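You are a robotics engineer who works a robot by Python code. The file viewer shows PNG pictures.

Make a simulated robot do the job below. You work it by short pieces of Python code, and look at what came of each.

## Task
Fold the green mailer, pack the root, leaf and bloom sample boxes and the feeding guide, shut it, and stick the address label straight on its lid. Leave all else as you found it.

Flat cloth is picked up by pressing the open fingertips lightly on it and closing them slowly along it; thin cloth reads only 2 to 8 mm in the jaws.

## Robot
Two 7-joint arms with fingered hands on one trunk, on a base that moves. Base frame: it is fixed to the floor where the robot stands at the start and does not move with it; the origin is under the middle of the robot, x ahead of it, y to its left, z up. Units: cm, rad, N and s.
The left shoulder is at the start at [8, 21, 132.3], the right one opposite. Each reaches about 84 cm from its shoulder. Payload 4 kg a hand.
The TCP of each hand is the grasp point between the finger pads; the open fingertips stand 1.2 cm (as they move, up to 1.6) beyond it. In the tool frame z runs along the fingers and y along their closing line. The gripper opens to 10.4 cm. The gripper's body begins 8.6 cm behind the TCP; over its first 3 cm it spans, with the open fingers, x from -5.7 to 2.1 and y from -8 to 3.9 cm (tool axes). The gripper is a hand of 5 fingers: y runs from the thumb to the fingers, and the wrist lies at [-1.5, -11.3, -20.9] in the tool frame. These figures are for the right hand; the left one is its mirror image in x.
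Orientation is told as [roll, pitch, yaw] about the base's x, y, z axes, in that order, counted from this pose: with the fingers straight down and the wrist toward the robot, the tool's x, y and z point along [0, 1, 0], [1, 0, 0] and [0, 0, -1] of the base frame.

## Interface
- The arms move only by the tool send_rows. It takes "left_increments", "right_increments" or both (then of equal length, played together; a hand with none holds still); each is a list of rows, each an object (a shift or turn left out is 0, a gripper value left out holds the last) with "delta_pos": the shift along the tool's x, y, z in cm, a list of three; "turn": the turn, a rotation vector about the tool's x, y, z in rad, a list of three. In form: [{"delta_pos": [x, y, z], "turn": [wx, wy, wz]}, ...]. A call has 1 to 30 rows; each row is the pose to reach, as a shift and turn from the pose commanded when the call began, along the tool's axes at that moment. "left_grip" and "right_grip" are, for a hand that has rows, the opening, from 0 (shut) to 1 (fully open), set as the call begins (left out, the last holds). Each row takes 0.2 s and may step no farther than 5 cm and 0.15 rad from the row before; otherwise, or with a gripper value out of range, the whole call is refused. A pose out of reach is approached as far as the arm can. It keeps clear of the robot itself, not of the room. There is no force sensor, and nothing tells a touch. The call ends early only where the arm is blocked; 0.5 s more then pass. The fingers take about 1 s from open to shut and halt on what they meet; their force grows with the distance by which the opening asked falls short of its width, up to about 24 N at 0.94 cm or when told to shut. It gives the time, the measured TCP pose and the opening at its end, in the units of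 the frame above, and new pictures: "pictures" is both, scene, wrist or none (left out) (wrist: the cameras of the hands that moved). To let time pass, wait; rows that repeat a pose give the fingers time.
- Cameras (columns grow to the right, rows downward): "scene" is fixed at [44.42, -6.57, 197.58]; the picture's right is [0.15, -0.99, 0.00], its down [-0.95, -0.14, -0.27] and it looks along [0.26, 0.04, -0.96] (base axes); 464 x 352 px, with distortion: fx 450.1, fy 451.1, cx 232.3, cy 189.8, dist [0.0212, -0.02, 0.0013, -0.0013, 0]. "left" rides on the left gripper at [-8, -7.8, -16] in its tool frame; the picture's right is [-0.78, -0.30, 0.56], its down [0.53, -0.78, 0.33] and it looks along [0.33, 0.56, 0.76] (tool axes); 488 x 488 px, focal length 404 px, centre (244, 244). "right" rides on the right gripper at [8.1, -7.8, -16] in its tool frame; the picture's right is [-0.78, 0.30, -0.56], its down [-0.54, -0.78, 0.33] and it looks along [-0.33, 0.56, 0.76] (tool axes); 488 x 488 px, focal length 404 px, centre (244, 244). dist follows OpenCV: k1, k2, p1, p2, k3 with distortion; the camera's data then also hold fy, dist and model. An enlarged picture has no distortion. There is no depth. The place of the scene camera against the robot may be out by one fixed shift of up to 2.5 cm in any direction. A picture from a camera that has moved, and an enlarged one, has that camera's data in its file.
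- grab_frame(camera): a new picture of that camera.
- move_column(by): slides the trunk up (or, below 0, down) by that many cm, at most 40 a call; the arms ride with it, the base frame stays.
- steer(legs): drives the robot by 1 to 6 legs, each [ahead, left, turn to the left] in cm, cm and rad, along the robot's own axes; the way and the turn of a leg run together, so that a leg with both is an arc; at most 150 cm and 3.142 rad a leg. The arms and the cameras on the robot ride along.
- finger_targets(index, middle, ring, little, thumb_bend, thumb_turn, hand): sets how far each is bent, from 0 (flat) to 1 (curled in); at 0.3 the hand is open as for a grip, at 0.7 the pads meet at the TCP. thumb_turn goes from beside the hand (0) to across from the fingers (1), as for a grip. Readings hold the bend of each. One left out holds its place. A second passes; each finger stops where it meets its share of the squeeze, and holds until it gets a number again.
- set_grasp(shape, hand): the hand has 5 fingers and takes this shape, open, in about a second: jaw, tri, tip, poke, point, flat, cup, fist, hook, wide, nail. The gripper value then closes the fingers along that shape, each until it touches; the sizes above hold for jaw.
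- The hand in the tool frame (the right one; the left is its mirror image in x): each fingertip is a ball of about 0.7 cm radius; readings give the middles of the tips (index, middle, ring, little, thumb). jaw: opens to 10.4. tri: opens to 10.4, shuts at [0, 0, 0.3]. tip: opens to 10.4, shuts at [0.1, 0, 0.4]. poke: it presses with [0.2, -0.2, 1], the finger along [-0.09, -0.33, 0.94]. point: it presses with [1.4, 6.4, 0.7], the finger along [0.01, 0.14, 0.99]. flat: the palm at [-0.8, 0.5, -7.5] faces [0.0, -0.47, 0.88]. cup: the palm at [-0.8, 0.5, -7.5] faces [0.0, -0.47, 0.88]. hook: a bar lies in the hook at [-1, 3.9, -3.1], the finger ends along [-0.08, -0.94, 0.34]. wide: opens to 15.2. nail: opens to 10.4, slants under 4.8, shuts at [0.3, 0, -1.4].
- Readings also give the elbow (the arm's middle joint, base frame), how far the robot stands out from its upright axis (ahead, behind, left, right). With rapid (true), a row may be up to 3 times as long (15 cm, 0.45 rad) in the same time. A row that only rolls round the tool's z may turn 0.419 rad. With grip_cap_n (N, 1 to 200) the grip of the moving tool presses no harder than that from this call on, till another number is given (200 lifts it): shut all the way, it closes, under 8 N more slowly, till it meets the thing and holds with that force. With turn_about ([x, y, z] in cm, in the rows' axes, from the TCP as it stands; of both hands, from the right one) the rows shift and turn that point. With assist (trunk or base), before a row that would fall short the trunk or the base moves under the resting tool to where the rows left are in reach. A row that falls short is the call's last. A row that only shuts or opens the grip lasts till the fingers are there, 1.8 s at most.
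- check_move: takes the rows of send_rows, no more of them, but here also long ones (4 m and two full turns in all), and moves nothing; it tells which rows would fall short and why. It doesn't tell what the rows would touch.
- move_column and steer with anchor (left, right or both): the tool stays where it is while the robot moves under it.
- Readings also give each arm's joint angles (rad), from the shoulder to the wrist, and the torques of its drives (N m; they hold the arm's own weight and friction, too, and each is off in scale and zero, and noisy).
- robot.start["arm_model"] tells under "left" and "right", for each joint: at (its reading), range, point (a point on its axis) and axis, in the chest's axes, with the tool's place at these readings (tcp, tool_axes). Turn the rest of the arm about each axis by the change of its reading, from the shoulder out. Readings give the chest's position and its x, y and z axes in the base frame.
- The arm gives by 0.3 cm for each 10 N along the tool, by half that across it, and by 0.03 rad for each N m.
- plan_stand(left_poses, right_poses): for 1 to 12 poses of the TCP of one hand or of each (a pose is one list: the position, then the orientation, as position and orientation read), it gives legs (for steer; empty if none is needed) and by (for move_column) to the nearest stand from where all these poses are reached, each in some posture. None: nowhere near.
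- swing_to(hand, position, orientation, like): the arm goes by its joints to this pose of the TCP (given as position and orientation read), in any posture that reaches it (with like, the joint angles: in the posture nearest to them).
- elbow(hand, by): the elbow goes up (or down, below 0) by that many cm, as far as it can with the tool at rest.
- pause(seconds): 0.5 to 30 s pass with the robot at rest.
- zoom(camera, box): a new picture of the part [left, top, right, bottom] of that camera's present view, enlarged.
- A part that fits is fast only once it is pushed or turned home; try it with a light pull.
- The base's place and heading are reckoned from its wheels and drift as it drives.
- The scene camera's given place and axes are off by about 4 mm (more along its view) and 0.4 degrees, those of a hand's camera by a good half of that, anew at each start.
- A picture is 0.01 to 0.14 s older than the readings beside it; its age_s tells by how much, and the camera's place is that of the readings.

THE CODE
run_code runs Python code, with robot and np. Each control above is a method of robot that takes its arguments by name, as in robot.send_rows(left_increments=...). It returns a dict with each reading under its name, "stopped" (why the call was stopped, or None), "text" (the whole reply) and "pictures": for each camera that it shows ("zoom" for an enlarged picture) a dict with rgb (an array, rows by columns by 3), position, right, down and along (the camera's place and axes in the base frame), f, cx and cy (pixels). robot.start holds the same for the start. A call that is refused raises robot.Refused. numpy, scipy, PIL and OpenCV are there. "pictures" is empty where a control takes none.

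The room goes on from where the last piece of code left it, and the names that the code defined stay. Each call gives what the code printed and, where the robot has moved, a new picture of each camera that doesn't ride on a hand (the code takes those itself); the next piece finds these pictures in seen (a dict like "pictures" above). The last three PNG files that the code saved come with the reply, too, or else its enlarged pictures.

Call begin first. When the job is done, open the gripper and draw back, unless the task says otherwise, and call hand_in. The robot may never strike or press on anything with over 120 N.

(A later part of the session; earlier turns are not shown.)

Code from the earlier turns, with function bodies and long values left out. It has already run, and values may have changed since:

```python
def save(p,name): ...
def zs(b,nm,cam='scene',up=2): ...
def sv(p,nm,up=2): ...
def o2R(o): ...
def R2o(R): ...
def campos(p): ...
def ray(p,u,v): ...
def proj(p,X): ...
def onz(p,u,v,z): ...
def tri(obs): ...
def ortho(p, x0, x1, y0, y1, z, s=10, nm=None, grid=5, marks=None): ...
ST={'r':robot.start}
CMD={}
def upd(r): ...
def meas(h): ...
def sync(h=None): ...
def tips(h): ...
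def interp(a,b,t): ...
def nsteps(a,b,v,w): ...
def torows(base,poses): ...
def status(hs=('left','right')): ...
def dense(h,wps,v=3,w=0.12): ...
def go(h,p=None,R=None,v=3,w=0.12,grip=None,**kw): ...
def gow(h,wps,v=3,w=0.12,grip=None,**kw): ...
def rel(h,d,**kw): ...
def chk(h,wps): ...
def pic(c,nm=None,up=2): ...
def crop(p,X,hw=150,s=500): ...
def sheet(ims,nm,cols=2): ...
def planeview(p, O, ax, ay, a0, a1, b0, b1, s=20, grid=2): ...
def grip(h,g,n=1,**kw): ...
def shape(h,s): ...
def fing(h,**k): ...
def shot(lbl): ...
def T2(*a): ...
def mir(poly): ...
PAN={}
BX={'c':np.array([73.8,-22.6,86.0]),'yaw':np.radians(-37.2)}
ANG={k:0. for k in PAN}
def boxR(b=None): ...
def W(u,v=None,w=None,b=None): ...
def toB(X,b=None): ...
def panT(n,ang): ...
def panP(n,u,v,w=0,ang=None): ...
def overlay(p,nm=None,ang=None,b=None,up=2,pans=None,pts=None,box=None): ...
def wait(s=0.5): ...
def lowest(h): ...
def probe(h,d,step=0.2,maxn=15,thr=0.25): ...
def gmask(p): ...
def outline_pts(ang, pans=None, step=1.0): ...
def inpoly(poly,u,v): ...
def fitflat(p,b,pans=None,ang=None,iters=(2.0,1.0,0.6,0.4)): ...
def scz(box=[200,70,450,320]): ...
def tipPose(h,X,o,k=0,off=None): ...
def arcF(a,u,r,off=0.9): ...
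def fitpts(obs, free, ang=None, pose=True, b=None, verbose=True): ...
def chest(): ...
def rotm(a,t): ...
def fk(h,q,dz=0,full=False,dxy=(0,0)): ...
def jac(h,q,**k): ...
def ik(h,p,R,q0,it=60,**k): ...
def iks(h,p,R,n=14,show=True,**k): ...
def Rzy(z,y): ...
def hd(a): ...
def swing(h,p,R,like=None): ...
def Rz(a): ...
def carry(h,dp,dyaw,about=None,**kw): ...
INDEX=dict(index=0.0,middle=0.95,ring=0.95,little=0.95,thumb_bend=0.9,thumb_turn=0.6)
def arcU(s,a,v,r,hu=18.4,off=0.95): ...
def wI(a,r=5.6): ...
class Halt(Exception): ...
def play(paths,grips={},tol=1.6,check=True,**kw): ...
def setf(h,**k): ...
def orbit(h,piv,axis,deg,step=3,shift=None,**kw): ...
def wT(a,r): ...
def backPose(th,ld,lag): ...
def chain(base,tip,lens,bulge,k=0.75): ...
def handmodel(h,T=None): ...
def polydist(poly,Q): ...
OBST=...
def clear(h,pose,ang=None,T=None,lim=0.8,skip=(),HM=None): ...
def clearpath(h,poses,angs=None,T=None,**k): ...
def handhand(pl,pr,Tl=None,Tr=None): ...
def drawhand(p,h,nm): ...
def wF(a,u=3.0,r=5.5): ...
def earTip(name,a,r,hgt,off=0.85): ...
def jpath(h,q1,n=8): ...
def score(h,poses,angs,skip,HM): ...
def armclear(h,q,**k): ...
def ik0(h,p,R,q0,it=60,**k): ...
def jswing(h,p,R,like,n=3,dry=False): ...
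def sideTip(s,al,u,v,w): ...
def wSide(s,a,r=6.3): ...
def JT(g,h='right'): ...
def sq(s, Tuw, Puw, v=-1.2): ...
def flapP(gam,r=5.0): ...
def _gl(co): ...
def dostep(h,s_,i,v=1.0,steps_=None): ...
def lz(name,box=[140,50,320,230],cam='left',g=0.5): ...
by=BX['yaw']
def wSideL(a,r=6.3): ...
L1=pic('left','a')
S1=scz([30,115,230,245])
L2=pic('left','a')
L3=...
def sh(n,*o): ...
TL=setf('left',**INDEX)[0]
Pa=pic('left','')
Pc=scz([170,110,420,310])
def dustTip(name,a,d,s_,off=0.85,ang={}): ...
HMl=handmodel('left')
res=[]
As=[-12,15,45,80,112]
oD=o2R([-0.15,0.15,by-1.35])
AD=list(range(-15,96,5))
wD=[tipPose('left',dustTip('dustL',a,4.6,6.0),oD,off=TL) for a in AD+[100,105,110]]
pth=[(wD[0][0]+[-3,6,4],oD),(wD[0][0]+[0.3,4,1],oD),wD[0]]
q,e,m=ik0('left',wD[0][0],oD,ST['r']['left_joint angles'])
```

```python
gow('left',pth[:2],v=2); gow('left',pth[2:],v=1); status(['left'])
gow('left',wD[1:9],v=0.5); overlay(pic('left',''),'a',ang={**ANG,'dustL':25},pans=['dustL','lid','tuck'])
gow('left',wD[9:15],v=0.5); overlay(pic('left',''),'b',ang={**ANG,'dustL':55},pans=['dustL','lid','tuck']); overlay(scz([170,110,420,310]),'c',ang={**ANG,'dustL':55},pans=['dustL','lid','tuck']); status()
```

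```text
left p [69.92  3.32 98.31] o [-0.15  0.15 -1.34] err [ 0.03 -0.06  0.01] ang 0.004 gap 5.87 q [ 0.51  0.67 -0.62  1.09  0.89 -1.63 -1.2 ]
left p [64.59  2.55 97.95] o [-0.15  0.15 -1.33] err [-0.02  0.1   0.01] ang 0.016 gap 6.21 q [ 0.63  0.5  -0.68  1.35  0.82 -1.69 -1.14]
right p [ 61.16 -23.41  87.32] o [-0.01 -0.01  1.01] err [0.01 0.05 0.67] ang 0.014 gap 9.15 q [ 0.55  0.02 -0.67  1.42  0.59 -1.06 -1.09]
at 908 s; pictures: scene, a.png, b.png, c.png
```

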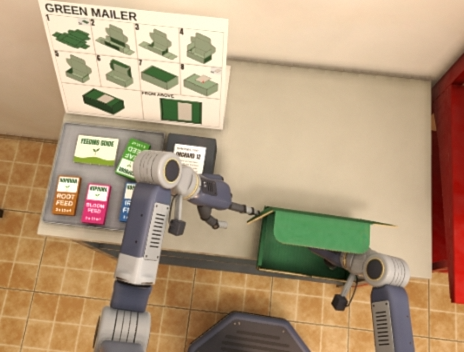

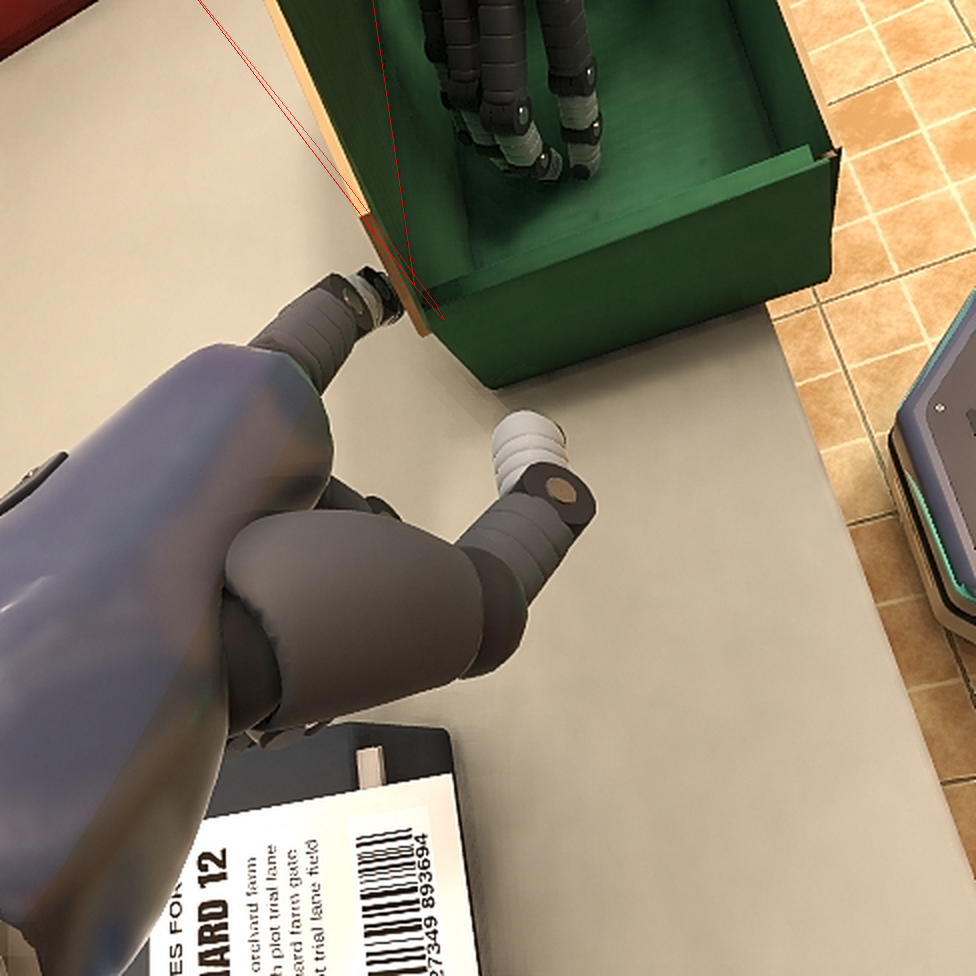

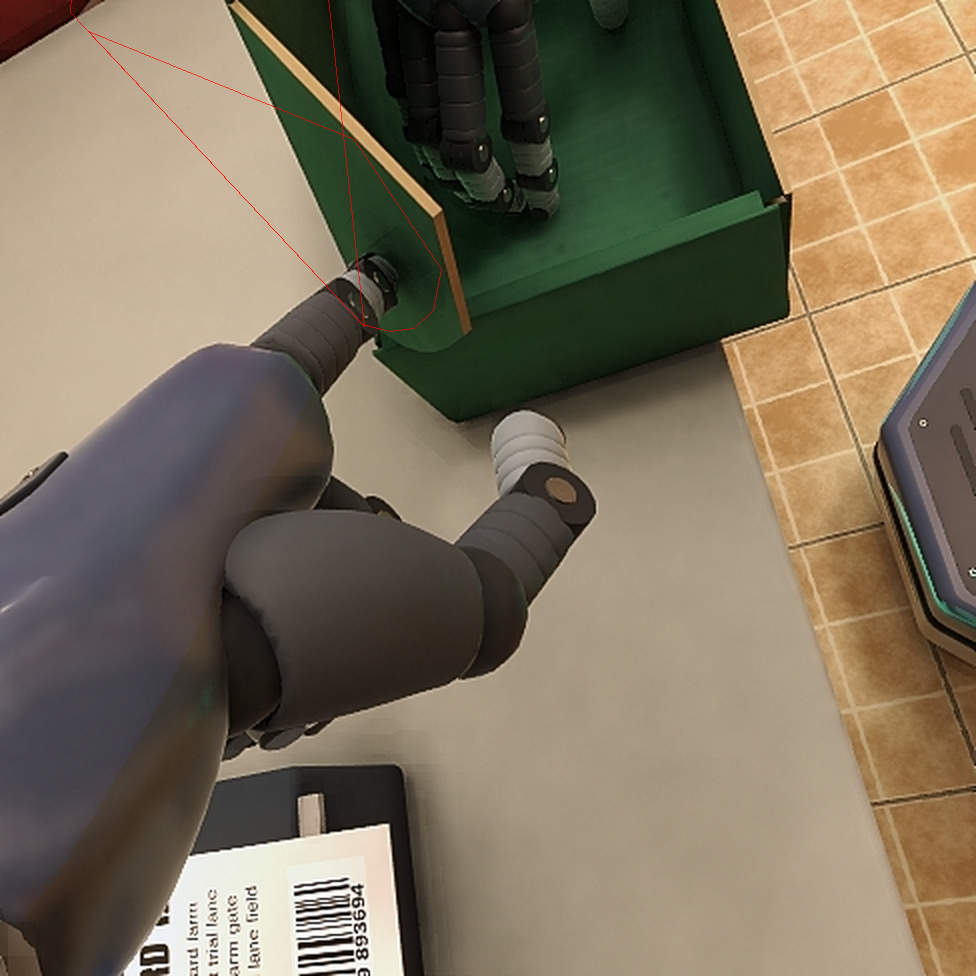

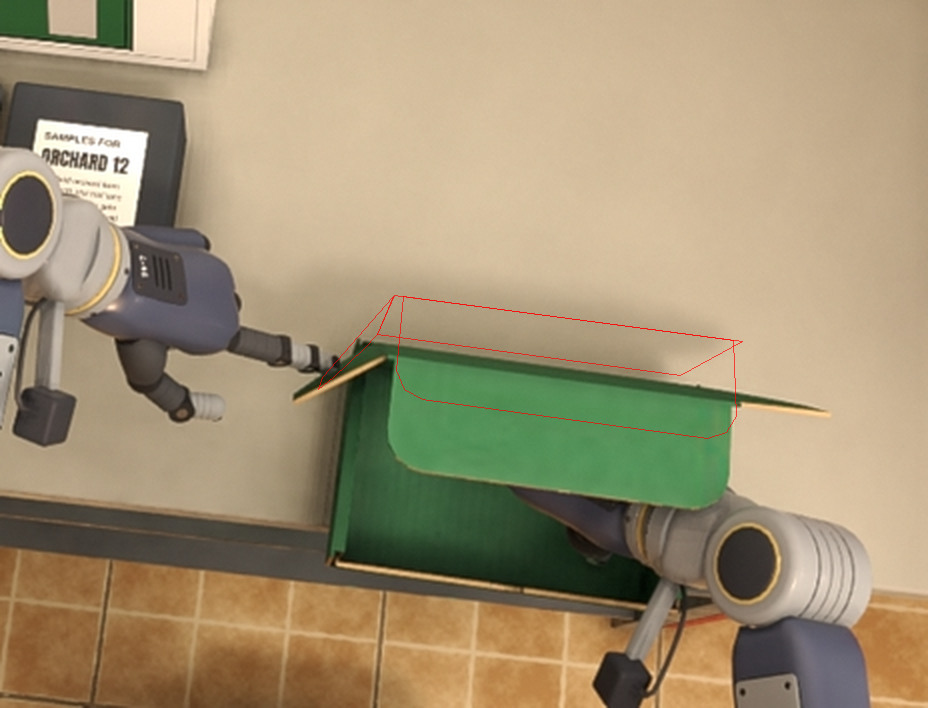

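```python
gow('left',wD[15:22],v=0.5); Pa=pic('left',''); overlay(Pa,'b',ang={**ANG,'dustL':90},pans=['dustL','lid','tuck']); Pc=scz([170,110,420,310]); overlay(Pc,'c',ang={**ANG,'dustL':90},pans=['dustL','lid','tuck']); status(); print(toB(tips('left')[0]))
```

```text
left p [63.16  0.14 97.77] o [-0.15  0.15 -1.33] err [-0.16  0.19 -0.07] ang 0.008 gap 5.64 q [ 0.61  0.44 -0.69  1.41  0.8  -1.68 -1.1 ]
right p [ 61.05 -23.51  87.25] o [-0.01 -0.01  1.01] err [-0.1  -0.05  0.6 ] ang 0.014 gap 9.22 q [ 0.55  0.02 -0.67  1.42  0.59 -1.06 -1.1 ]
[-11.38   1.96  12.61]
at 910 s; pictures: scene, b.png, c.png
```

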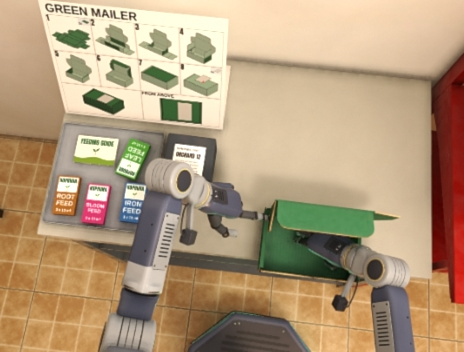

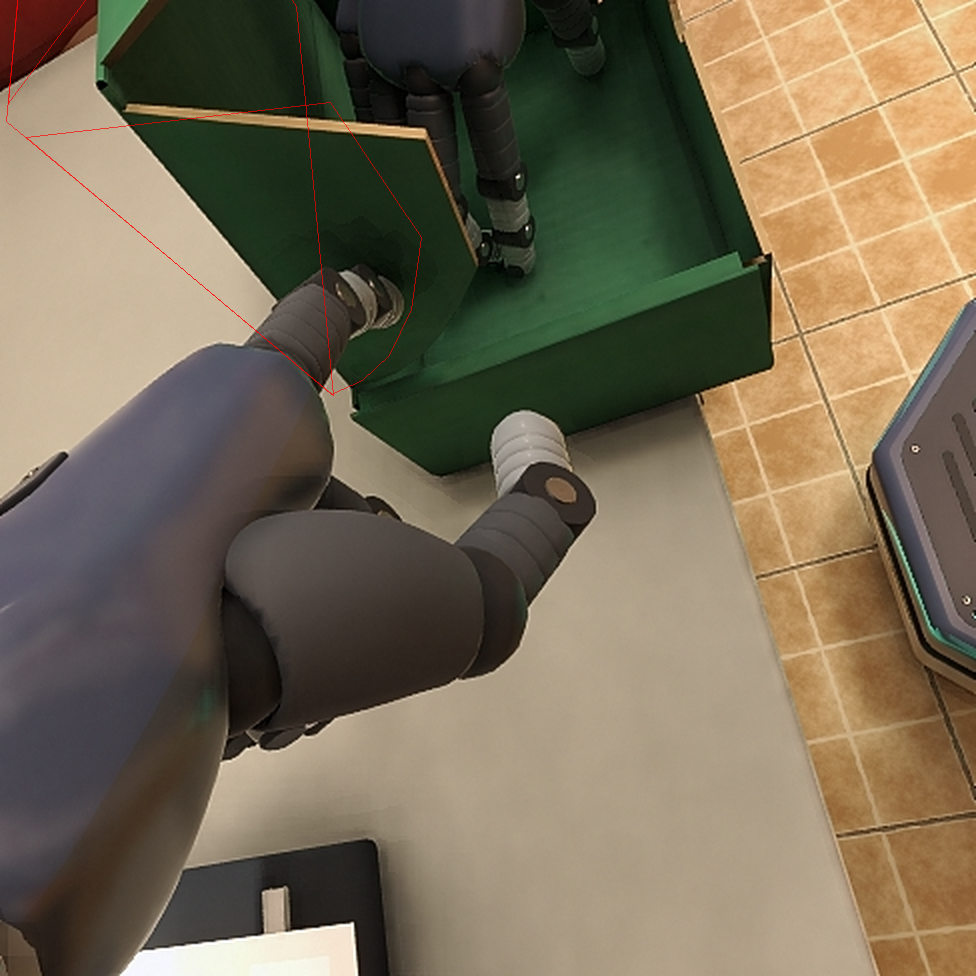

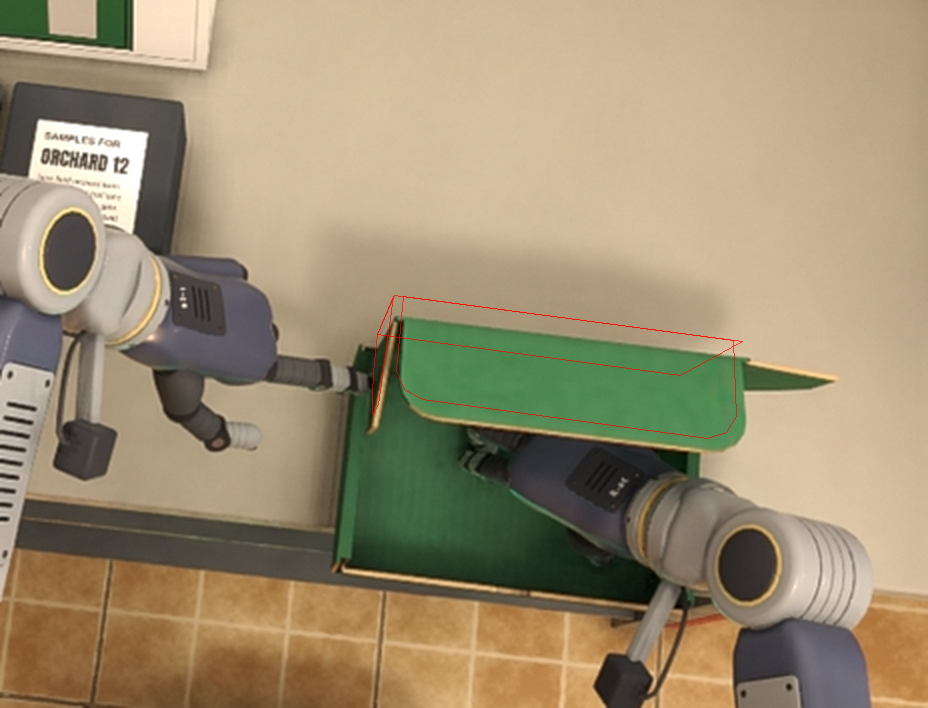

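```python
ANG['dustL']=85
a3,b3=fitpts([(Pa,428,131,'dustL',-16.3,25.4),(Pa,476,258,'dustL',-16.3,20.4),(Pa,126,108,'dustL',-10.15,27.5),(Pa,773,366,'sideL',-11.13,-7.2),(Pa,438,475,'sideL',-11.13,7.2),(Pa,355,416,'sideL',-18.3,7.2),(Pc,836,379,'dustR',16.3,25.4),(Pc,372,432,'dustL',-16.3,25.4),(Pc,337,568,'front',-10.9,-14.1),(Pc,523,594,'front',0,-13.3)],['lid','dustL','sideL'])
BX.update(b3); ANG.update(lid=a3['lid'],dustL=a3['dustL']); by=BX['yaw']; Vb=boxR()[:,1]; Ub=boxR()[:,0]
def inpan(name,X,ang=None):
    R_,t_=panT(name,ang or ANG); return (toB(X)-t_)@R_
print(inpan('dustL',tips('left')[0]))
```

```text
{'lid': np.float64(13.5), 'dustL': np.float64(81.6), 'sideL': np.float64(90.0)} [ 62.26 -20.97  86.15] yaw 2.1 res [  3  -8   2   4  -9  -8   5  -5   2   3  -4   0  -6   5 -11   4   7  -9 -12 -15]
[-13.83  20.44  -0.76]
at 910 s; pictures: none, as the robot has not moved
```

```python
p_now=CMD['left'][0].copy()
def arcD(h,name,a0,a1,d,s_,step=4):
    n=max(1,int(abs(a1-a0)/step)); base=dustTip(name,a0,d,s_); pc=CMD[h][0].copy()
    return [(pc+dustTip(name,a,d,s_)-base,CMD[h][1]) for a in np.linspace(a0,a1,n+1)[1:]]
w_=arcD('left','dustL',82,112,3.8,6.2); gow('left',w_,v=0.5); print(toB(tips('left')[0]))
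Pa=pic('left',''); overlay(Pa,'a',ang={**ANG,'dustL':110},pans=['dustL','lid','tuck'])
gow('left',w_[::-1][1:]+[(p_now+[0.3,1.5,0],None)],v=0.7)
Pb=pic('left',''); overlay(Pb,'b',ang={**ANG,'dustL':85},pans=['dustL','lid','tuck','sideL']); Pc=scz([170,110,420,310]); overlay(Pc,'c',ang={**ANG,'dustL':85},pans=['dustL','lid','tuck','sideL']); status()
```

```text
[-9.54  1.61 12.27]
left p [63.7   1.36 97.94] o [-0.15  0.15 -1.34] err [ 0.08 -0.09  0.1 ] ang 0.003 gap 5.82 q [ 0.62  0.46 -0.68  1.39  0.81 -1.7  -1.13]
right p [ 61.07 -23.51  87.24] o [-0.01 -0.01  1.01] err [-0.08 -0.05  0.59] ang 0.014 gap 9.25 q [ 0.55  0.02 -0.67  1.42  0.59 -1.06 -1.09]
at 915 s; pictures: scene, a.png, b.png, c.png
```

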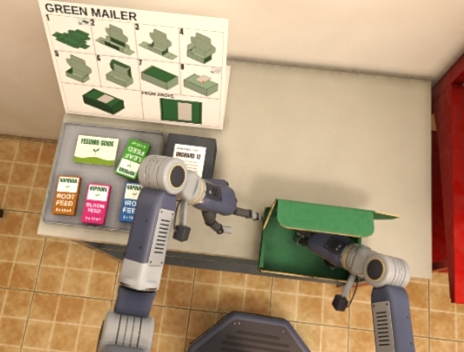

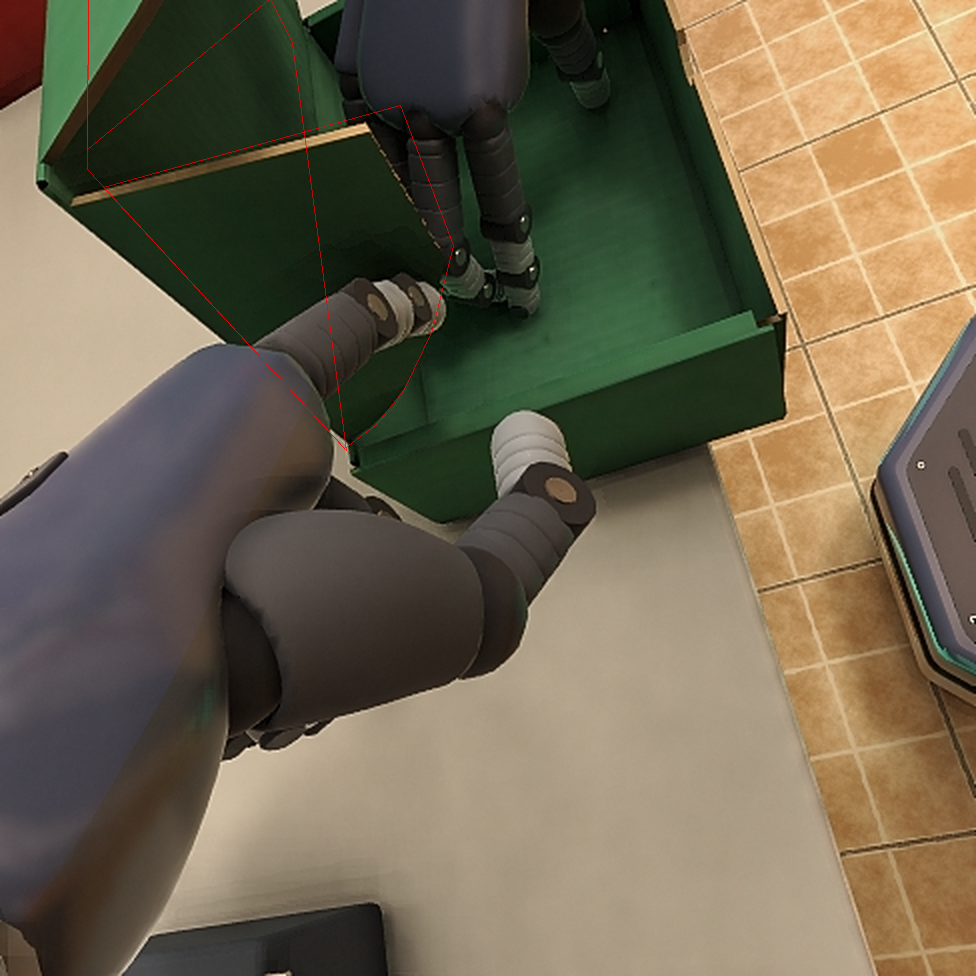

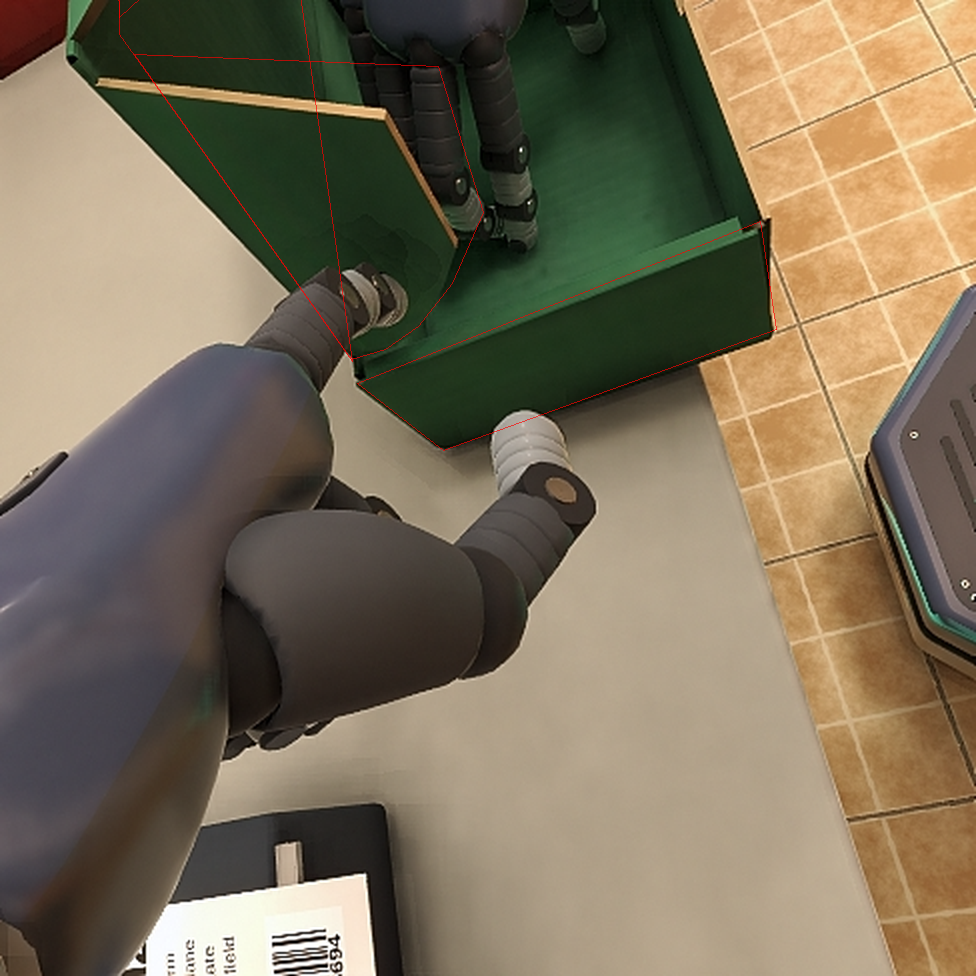

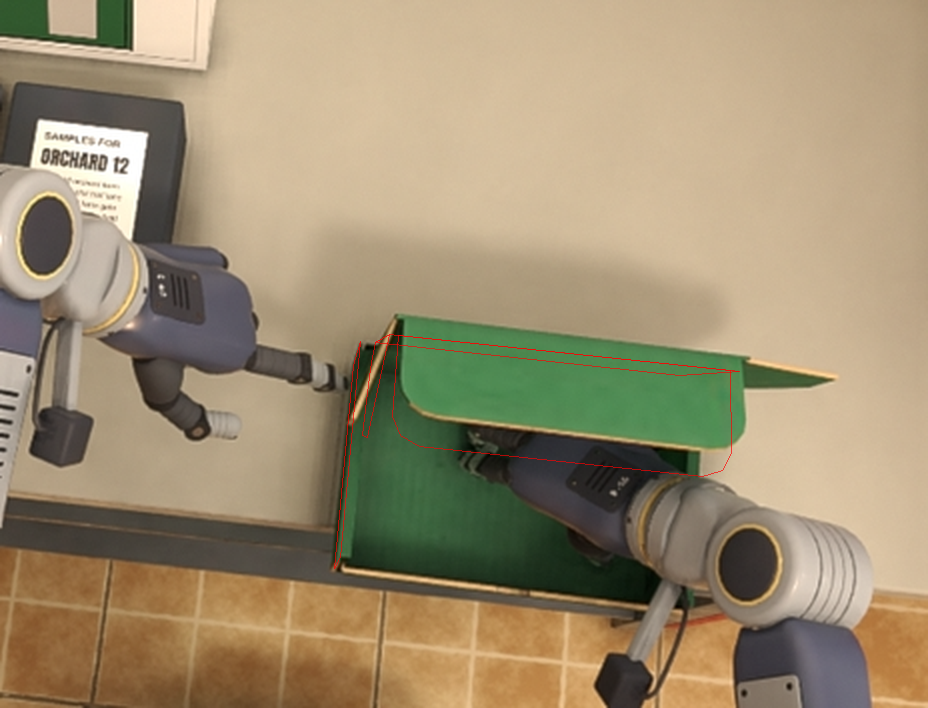

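```python
a3,b3=fitpts([(Pb,387,116,'dustL',-16.3,25.4),(Pb,457,242,'dustL',-16.3,20.4),(Pb,99,83,'dustL',-10.15,27.5),(Pb,772,336,'sideL',-11.13,-7.2),(Pb,443,449,'sideL',-11.13,7.2),(Pb,357,383,'sideL',-18.3,7.2),(Pc,836,378,'dustR',16.3,25.4),(Pc,353,422,'dustL',-16.3,25.4),(Pc,397,316,'lid',-10.15,28),(Pc,748,357,'lid',10.15,28),(Pc,337,568,'front',-10.9,-14.1),(Pc,523,594,'front',0,-13.3)],['lid','back','dustL'])
BX.update(b3); ANG.update(lid=a3['lid'],back=a3['back'],dustL=a3['dustL']); by=BX['yaw']; Vb=boxR()[:,1]; Ub=boxR()[:,0]
a4,_=fitpts([(Pa,366,126,'dustL',-16.3,25.4),(Pa,443,255,'dustL',-16.3,20.4),(Pa,73,203,'dustL',-10.15,27.5)],['lid','dustL'],pose=False)
print(inpan('dustL',tips('left')[0]))
```

```text
{'lid': np.float64(19.5), 'back': np.float64(80.6), 'dustL': np.float64(77.3)} [ 61.98 -21.    86.15] yaw 0.9 res [  6  -4  -6   6  -5  -7   7  -4   1  -3   2  -4  -3  -3   3  -7  -3   0  -6   3   5  -8 -15 -11]
{'lid': np.float64(20.6), 'dustL': np.float64(109.0)} [ 61.98 -21.    86.15] yaw 0.9 res [  5   0 -13   4   0   0]
[-14.25  20.87  -1.55]
at 915 s; pictures: none, as the robot has not moved
```

```python
p_max=w_[-1][0].copy()
ext=dustTip('dustL',118,4.0,6.5)-dustTip('dustL',109,4.0,6.5); print(ext)
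gow('left',[(p_now,None)]+w_+[(p_max+ext,None)],v=0.5); print(toB(tips('left')[0]),inpan('dustL',tips('left')[0],{**ANG,'dustL':117}))
Pa=pic('left',''); overlay(Pa,'a',ang={**ANG,'dustL':117},pans=['dustL','lid','tuck'])
gow('left',w_[::-1][1:]+[(p_now+[0.3,1.5,0],None)],v=0.7)
Pb=pic('left',''); overlay(Pb,'b',ang={**ANG,'dustL':85},pans=['dustL','lid','tuck','sideL']); Pc=scz([230,160,330,260]); overlay(Pc,'c',ang={**ANG,'dustL':85},pans=['dustL','lid']); status()
```

```text
[ 0.14 -0.63  0.02]
[-8.51  2.72 12.86] [-14.78  20.82  -0.52]
left p [63.57  1.23 97.87] o [-0.15  0.15 -1.34] err [-0.05 -0.22  0.03] ang 0.006 gap 5.93 q [ 0.61  0.46 -0.67  1.38  0.8  -1.7  -1.13]
right p [ 61.08 -23.51  87.24] o [-0.01 -0.01  1.01] err [-0.07 -0.05  0.59] ang 0.014 gap 9.25 q [ 0.55  0.02 -0.67  1.42  0.59 -1.06 -1.09]
at 921 s; pictures: scene, a.png, b.png, c.png
```

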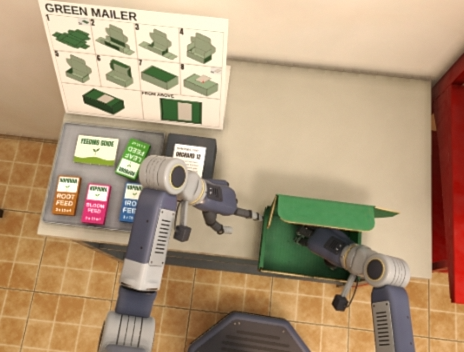

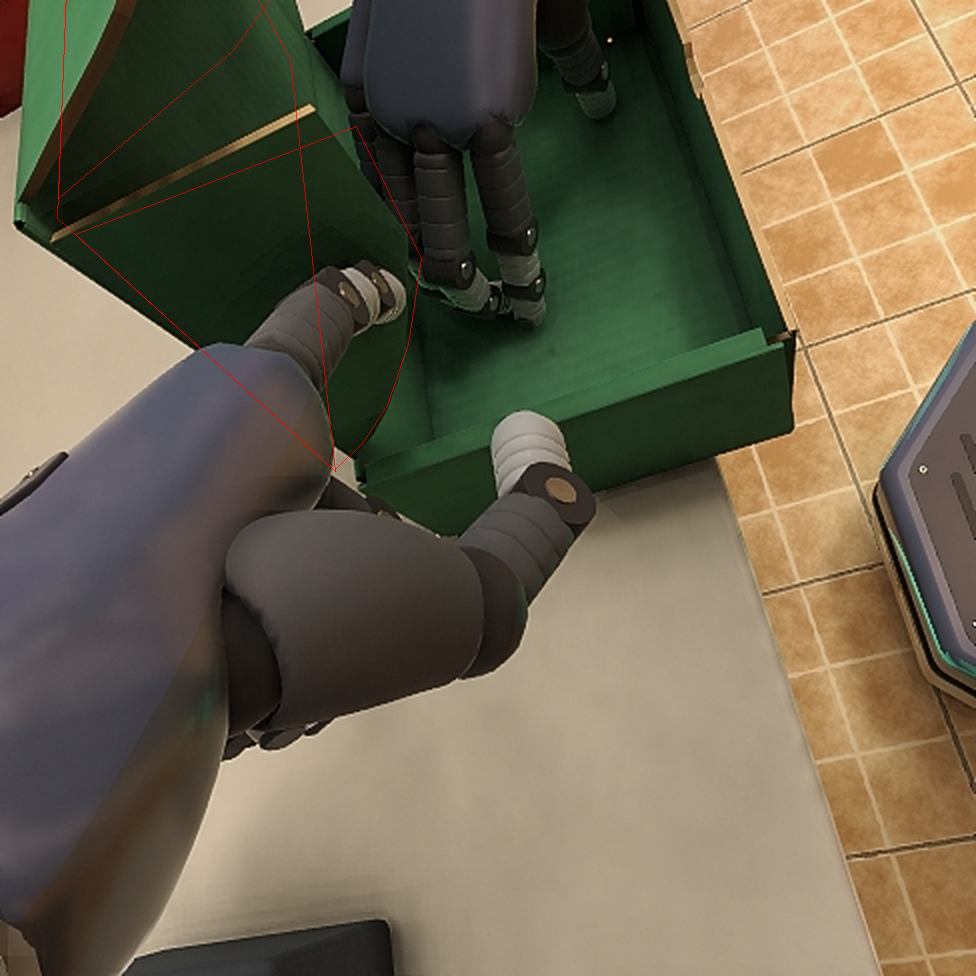

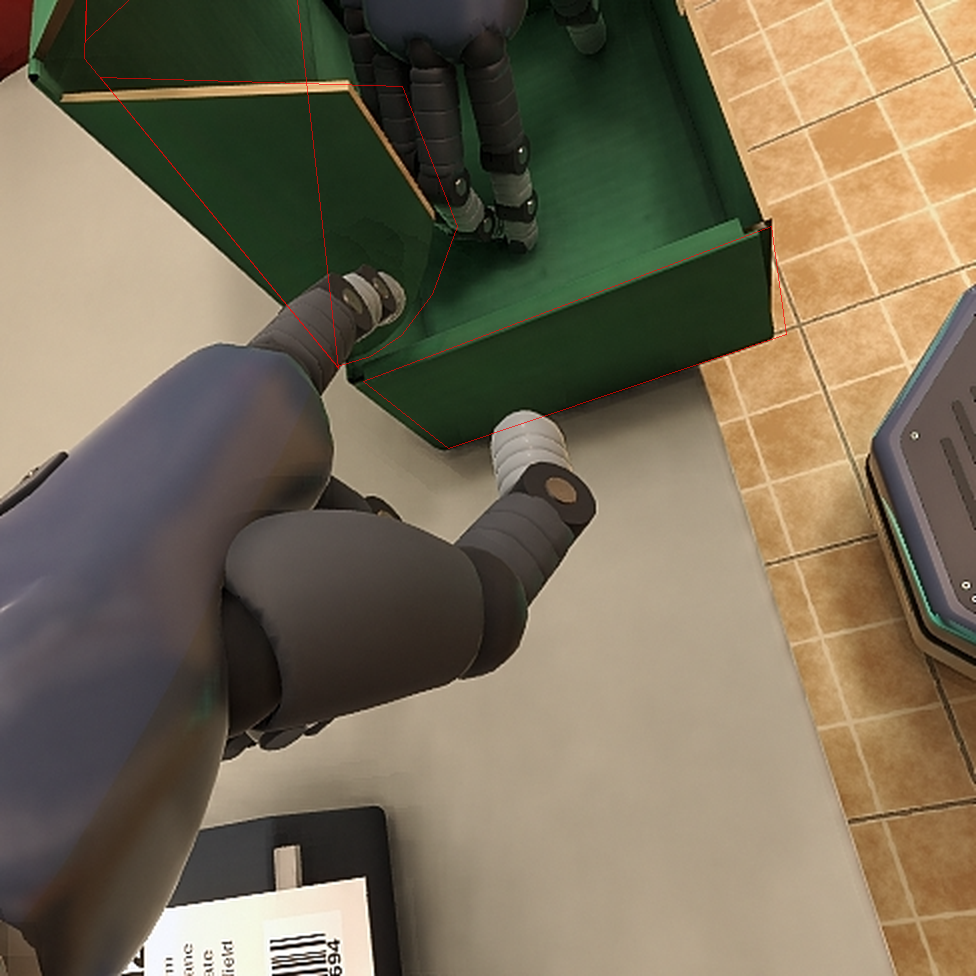

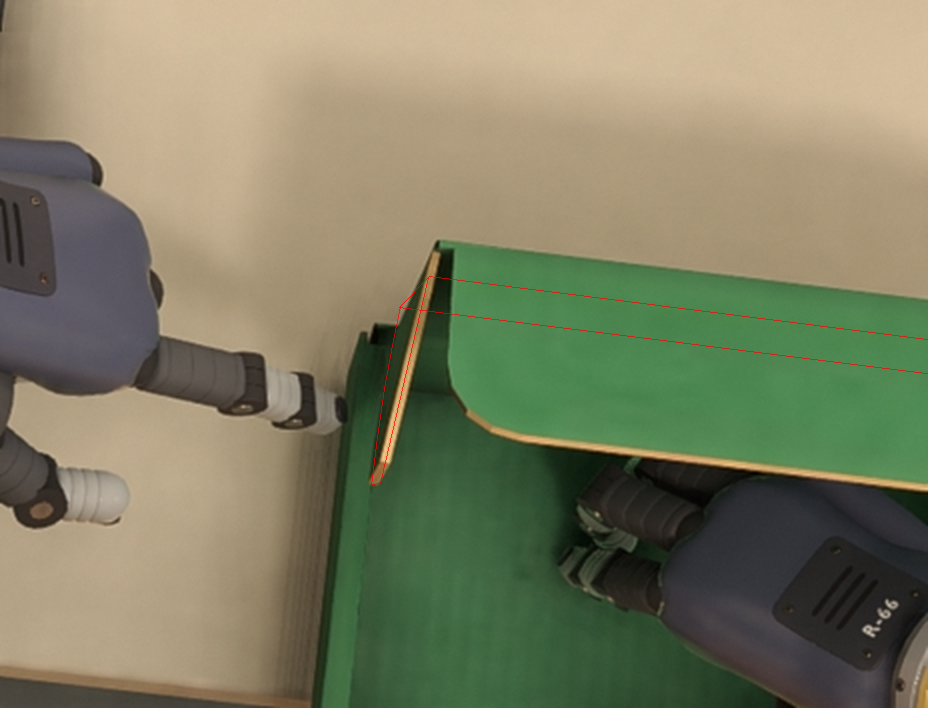

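```python
gow('left',[(CMD['left'][0]+[-2,5,2],None),([54,4,102],o2R([0,0,-1.0]))],v=2.5); shape('left','jaw'); grip('left',0.9)
Pc=scz([170,110,420,310]); Pa=pic('left','')
ANG.update(back=87,lid=9,dustL=86); BX['c']=np.array([62.2,-21.0,86.15]); BX['yaw']=np.radians(1.3); by=BX['yaw']; Vb=boxR()[:,1]; Ub=boxR()[:,0]
overlay(Pa,'a'); overlay(Pc,'b')
pr,Rr=CMD['right']
pth=[(pr+[0,0,2],Rr),(W(3,-2.2,9.2),o2R([0,-0.15,by+0.8])),(W(12,-12,13),o2R([0,0,0.8]))]
clearpath('right',dense('right',pth,0.7),lim=1.8,skip=('table','base')); print(chk('right',pth)); status()
```

```text
right clear: thumb3-front 0.7@14, little3-back 1.0@0, thumb2-front 1.0@8, little2-back 1.1@0, wrist-tuck 1.3@2, little1-back 1.4@0, little1-lid 1.5@2, little2-lid 1.5@2, little3-lid 1.5@4
every row is in reach
right fingertips at the last pose, as now bent (base frame): [[53.7, -29.0, 98.8], [54.7, -30.4, 98.9], [56.0, -31.3, 99.2], [57.1, -32.5, 100.9], [46.6, -37.3, 98.9]]
left p [ 54.13   4.13 101.92] o [-0. -0. -1.] err [ 0.13  0.13 -0.08] ang 0.004 gap 9.18 q [ 0.97 -0.08 -0.52  2.    0.62 -1.79 -1.28]
right p [ 61.06 -23.53  87.25] o [-0.01 -0.01  1.01] err [-0.09 -0.07  0.6 ] ang 0.014 gap 9.25 q [ 0.55  0.02 -0.67  1.41  0.59 -1.06 -1.09]
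at 925 s; pictures: scene, a.png, b.png
```

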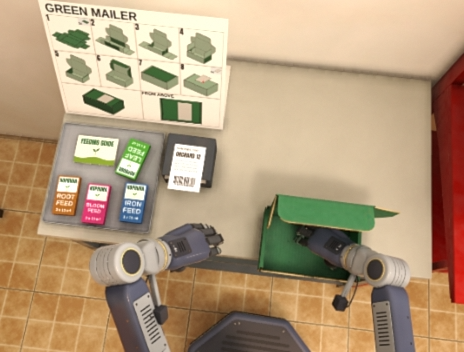

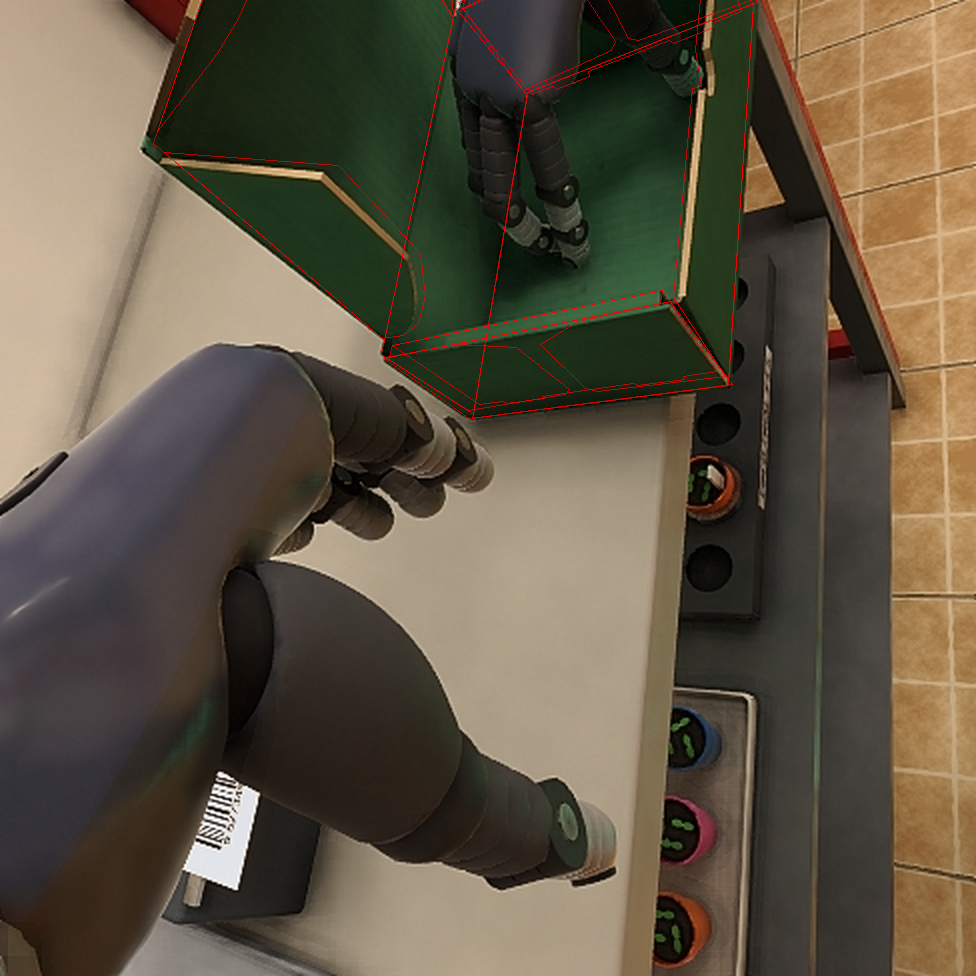

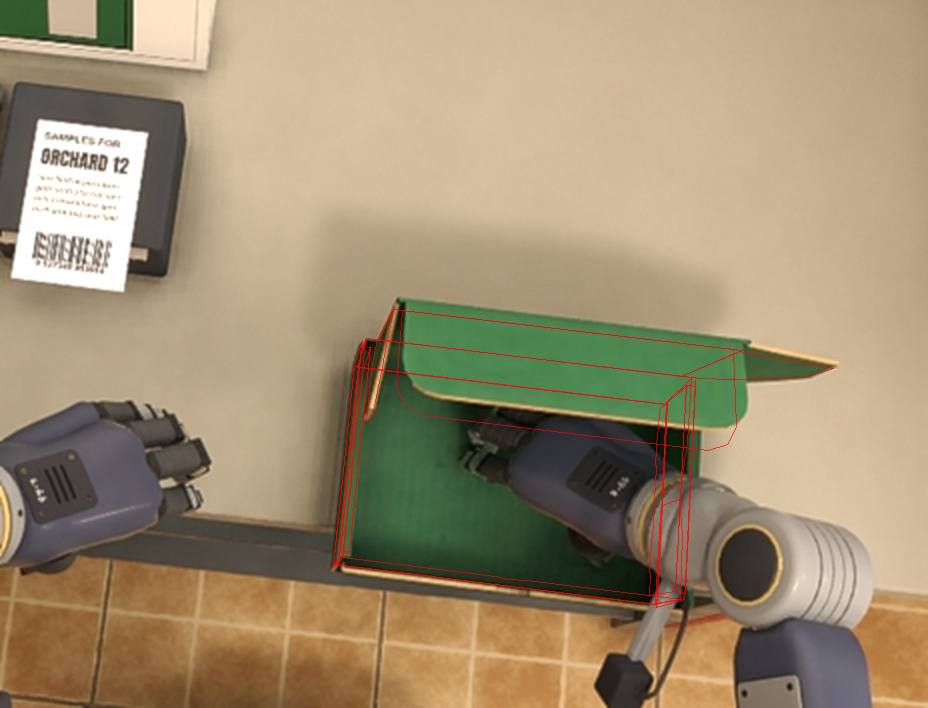

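```python
ANG.update(tuck=58,lid=8,dustL=84)
go('right',pr+[0,0,2],Rr,v=1); grip('right',0.6)
gow('right',pth[1:],v=1.5); go('right',[50,-40,104],o2R([0,0.1,0.8]),v=3)
oHL=o2R([0,0,by-1.0])
hp=[(W(-12,-12,13),o2R([0,0,-0.8])),(W(-1.5,-2.4,9.6),o2R([0,-0.15,by-0.8])),(W(-1.0,-0.9,3.3),oHL)]
clearpath('left',dense('left',hp,0.7),T=JT(0.6,'left'),lim=1.8,skip=('table','base')); print(clear('left',(W(-1.0,-0.9,1.2),oHL),T=JT(0.9,'left'),lim=2,skip=('table','base'))); print(chk('left',hp))
TR=setf('right',**INDEX)[0]; print(TR); status()
```

```text
left clear: little1-lid 1.4@51, little2-lid 1.4@51, wrist-tuck 1.4@51, wrist-dustL 1.4@51, little2-back 1.5@51, little3-back 1.5@51, thumb3-front 1.6@37, little1-back 1.6@51, thumb2-front 1.7@44, little3-lid 1.8@50
{('ring1', 'back'): 1.8, ('ring2', 'back'): 1.6, ('ring3', 'back'): 1.6, ('little1', 'back'): 1.2, ('little2', 'back'): 0.9, ('little3', 'back'): 0.8, ('little1', 'lid'): 1.6, ('little2', 'lid'): 1.6, ('wrist', 'dustL'): 1.0}
every row is in reach
left fingertips at the last pose, as now bent (base frame): [[63.8, -24.9, 89.0], [65.2, -23.9, 89.0], [66.5, -23.0, 89.4], [67.7, -22.1, 91.1], [58.3, -15.6, 89.1]]
[ 1.12  9.59 -2.53]
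left p [ 54.14   4.06 101.91] o [-0.01  0.   -1.  ] err [ 0.14  0.06 -0.09] ang 0.006 gap 9.17 q [ 0.97 -0.08 -0.52  2.    0.62 -1.8  -1.27]
right p [ 50.13 -39.97 103.99] o [0.  0.1 0.8] err [ 0.13  0.03 -0.01] ang 0.003 gap 5.77 q [ 0.73 -0.14 -0.16  2.17  0.54 -1.87 -1.18]
at 941 s; pictures: scene
```

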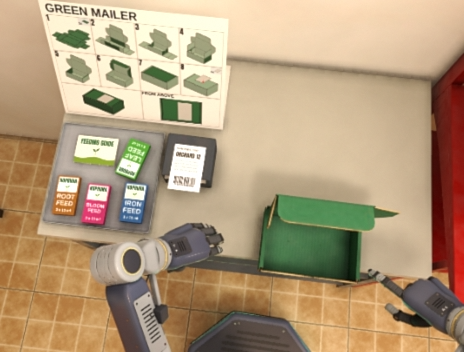

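```python
oPu=o2R([0,0.35,0.9])
pth=[tipPose('right',W(15,-5,9),oPu,off=TR),tipPose('right',W(14,0.8,2.8),oPu,off=TR),tipPose('right',W(12.3,0.8,2.8),oPu,off=TR)]
clearpath('right',dense('right',pth,0.7),lim=1.8); print(chk('right',pth)[:100])
for x in pth: q,e,m=ik0('right',x[0],x[1],ST['r']['right_joint angles']); print(q,armclear('right',q))
go('left',[52,12,103],None,v=3)
gow('right',pth[:2],v=2); gow('right',pth[2:],v=0.7); rel('right',[0,6.5,0],v=0.5); rel('right',[0,-2,0],v=1)
BX['c']=BX['c']+[0,6.1,0]
Pc=scz([170,110,420,310]); overlay(Pc,'b'); overlay(pic('left',''),'a'); status()
```

```text
right clear: index3-sideR 0.3@29, index3-earBR 0.5@29, index2-sideR 0.6@29, index2-earBR 0.9@29, index3-earFR 1.0@29, index2-earFR 1.1@29, index3-innerR 1.1@29, index2-innerR 1.4@29, index1-sideR 1.5@29, index1-spineR 1.7@29, index2-spineR 1.7@29
every row is in reach
right fingertips at the last pose, as now bent (base frame): [[63.1, -33.3, 89
[ 0.66 -0.01 -0.23  1.83  0.29 -1.74 -1.28] {'shelf2': 2.9}
[ 0.59  0.11 -0.3   1.5   0.31 -1.5  -1.2 ] {}
[ 0.56  0.1  -0.32  1.52  0.3  -1.49 -1.15] {}
left p [ 52.04  11.81 102.85] o [-0.01  0.   -1.  ] err [ 0.04 -0.19 -0.15] ang 0.006 gap 9.17 q [ 1.09  0.04 -0.36  1.95  0.72 -1.98 -1.43]
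right p [ 57.86 -37.27  90.02] o [0.   0.35 0.9 ] err [-0.16 -0.06  0.16] ang 0.004 gap 5.74 q [ 0.45  0.04 -0.34  1.58  0.27 -1.46 -1.03]
at 949 s; pictures: scene, b.png, a.png
```

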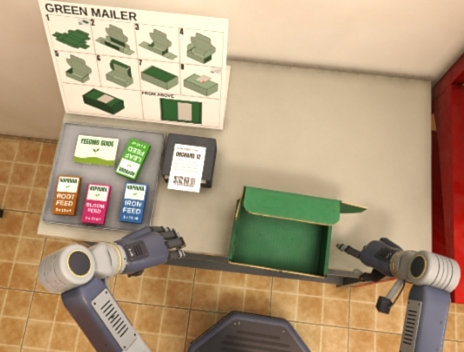

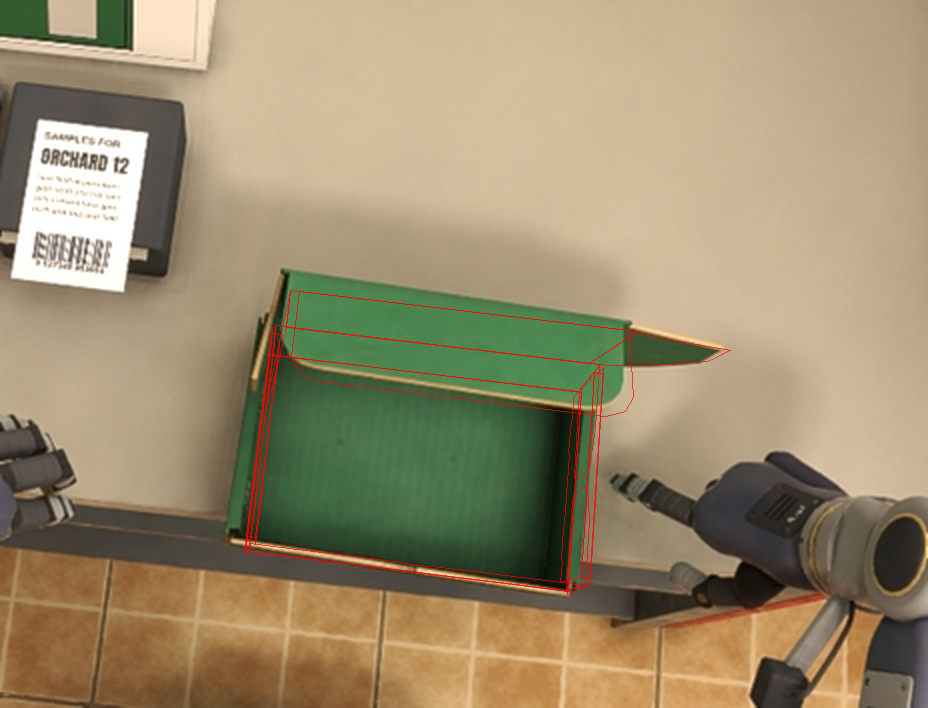

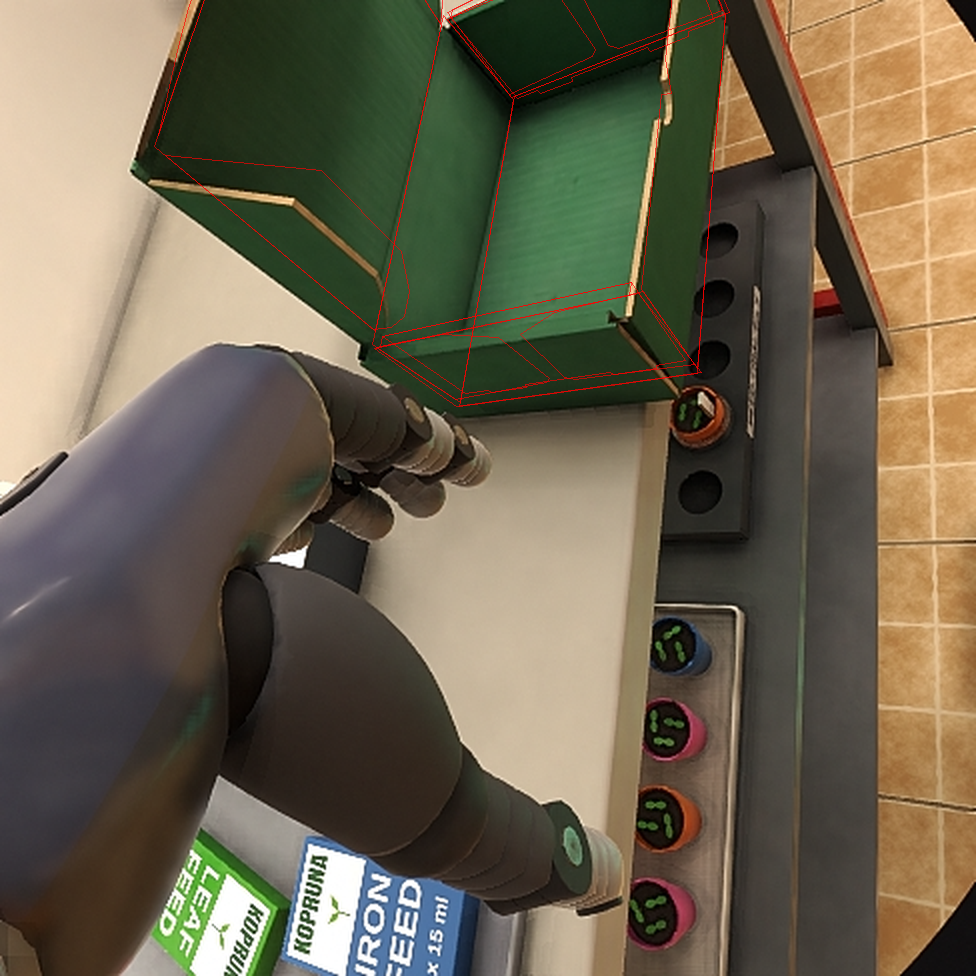

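```python
BX['c']=np.array([62.6,-14.4,86.15]); BX['yaw']=np.radians(-0.7)
oPu=o2R([0,0.15,0.2])
pth=[(CMD['right'][0]+[-12,0,3],CMD['right'][1]),tipPose('right',W(4,-12,3.5),oPu,off=TR),tipPose('right',W(0.3,-9.5,3.0),oPu,off=TR),tipPose('right',W(0.3,-8.2,3.0),oPu,off=TR)]
clearpath('right',dense('right',pth,0.7),lim=1.5); print(chk('right',pth)[:100]); print(clear('right',(pth[-1][0]+[4.5,0,0],oPu),lim=1.5,skip=tuple(PAN)))
gow('right',pth[:3],v=2.5); gow('right',pth[3:],v=0.7); rel('right',[4.3,0,0],v=0.5); rel('right',[-3,0,0],v=1)
BX['c']=BX['c']+[4.1,0,0]
Pc=scz([170,110,420,310]); overlay(Pc,'b'); Pa=pic('left',''); overlay(Pa,'a'); status()
```

```text
right clear: index3-front 0.2@51, index2-front 1.1@51
every row is in reach
right fingertips at the last pose, as now bent (base frame): [[54.2, -14.7, 89
{}
left p [ 51.99  11.75 102.91] o [-0.01 -0.   -1.  ] err [-0.01 -0.25 -0.09] ang 0.006 gap 9.17 q [ 1.09  0.03 -0.36  1.94  0.72 -1.98 -1.43]
right p [ 46.23 -17.6   88.11] o [-0.    0.15  0.21] err [-0.03  0.06  0.03] ang 0.009 gap 5.96 q [ 0.47 -0.63 -0.79  1.74 -0.54 -0.8   0.18]
at 958 s; pictures: scene, b.png, a.png
```

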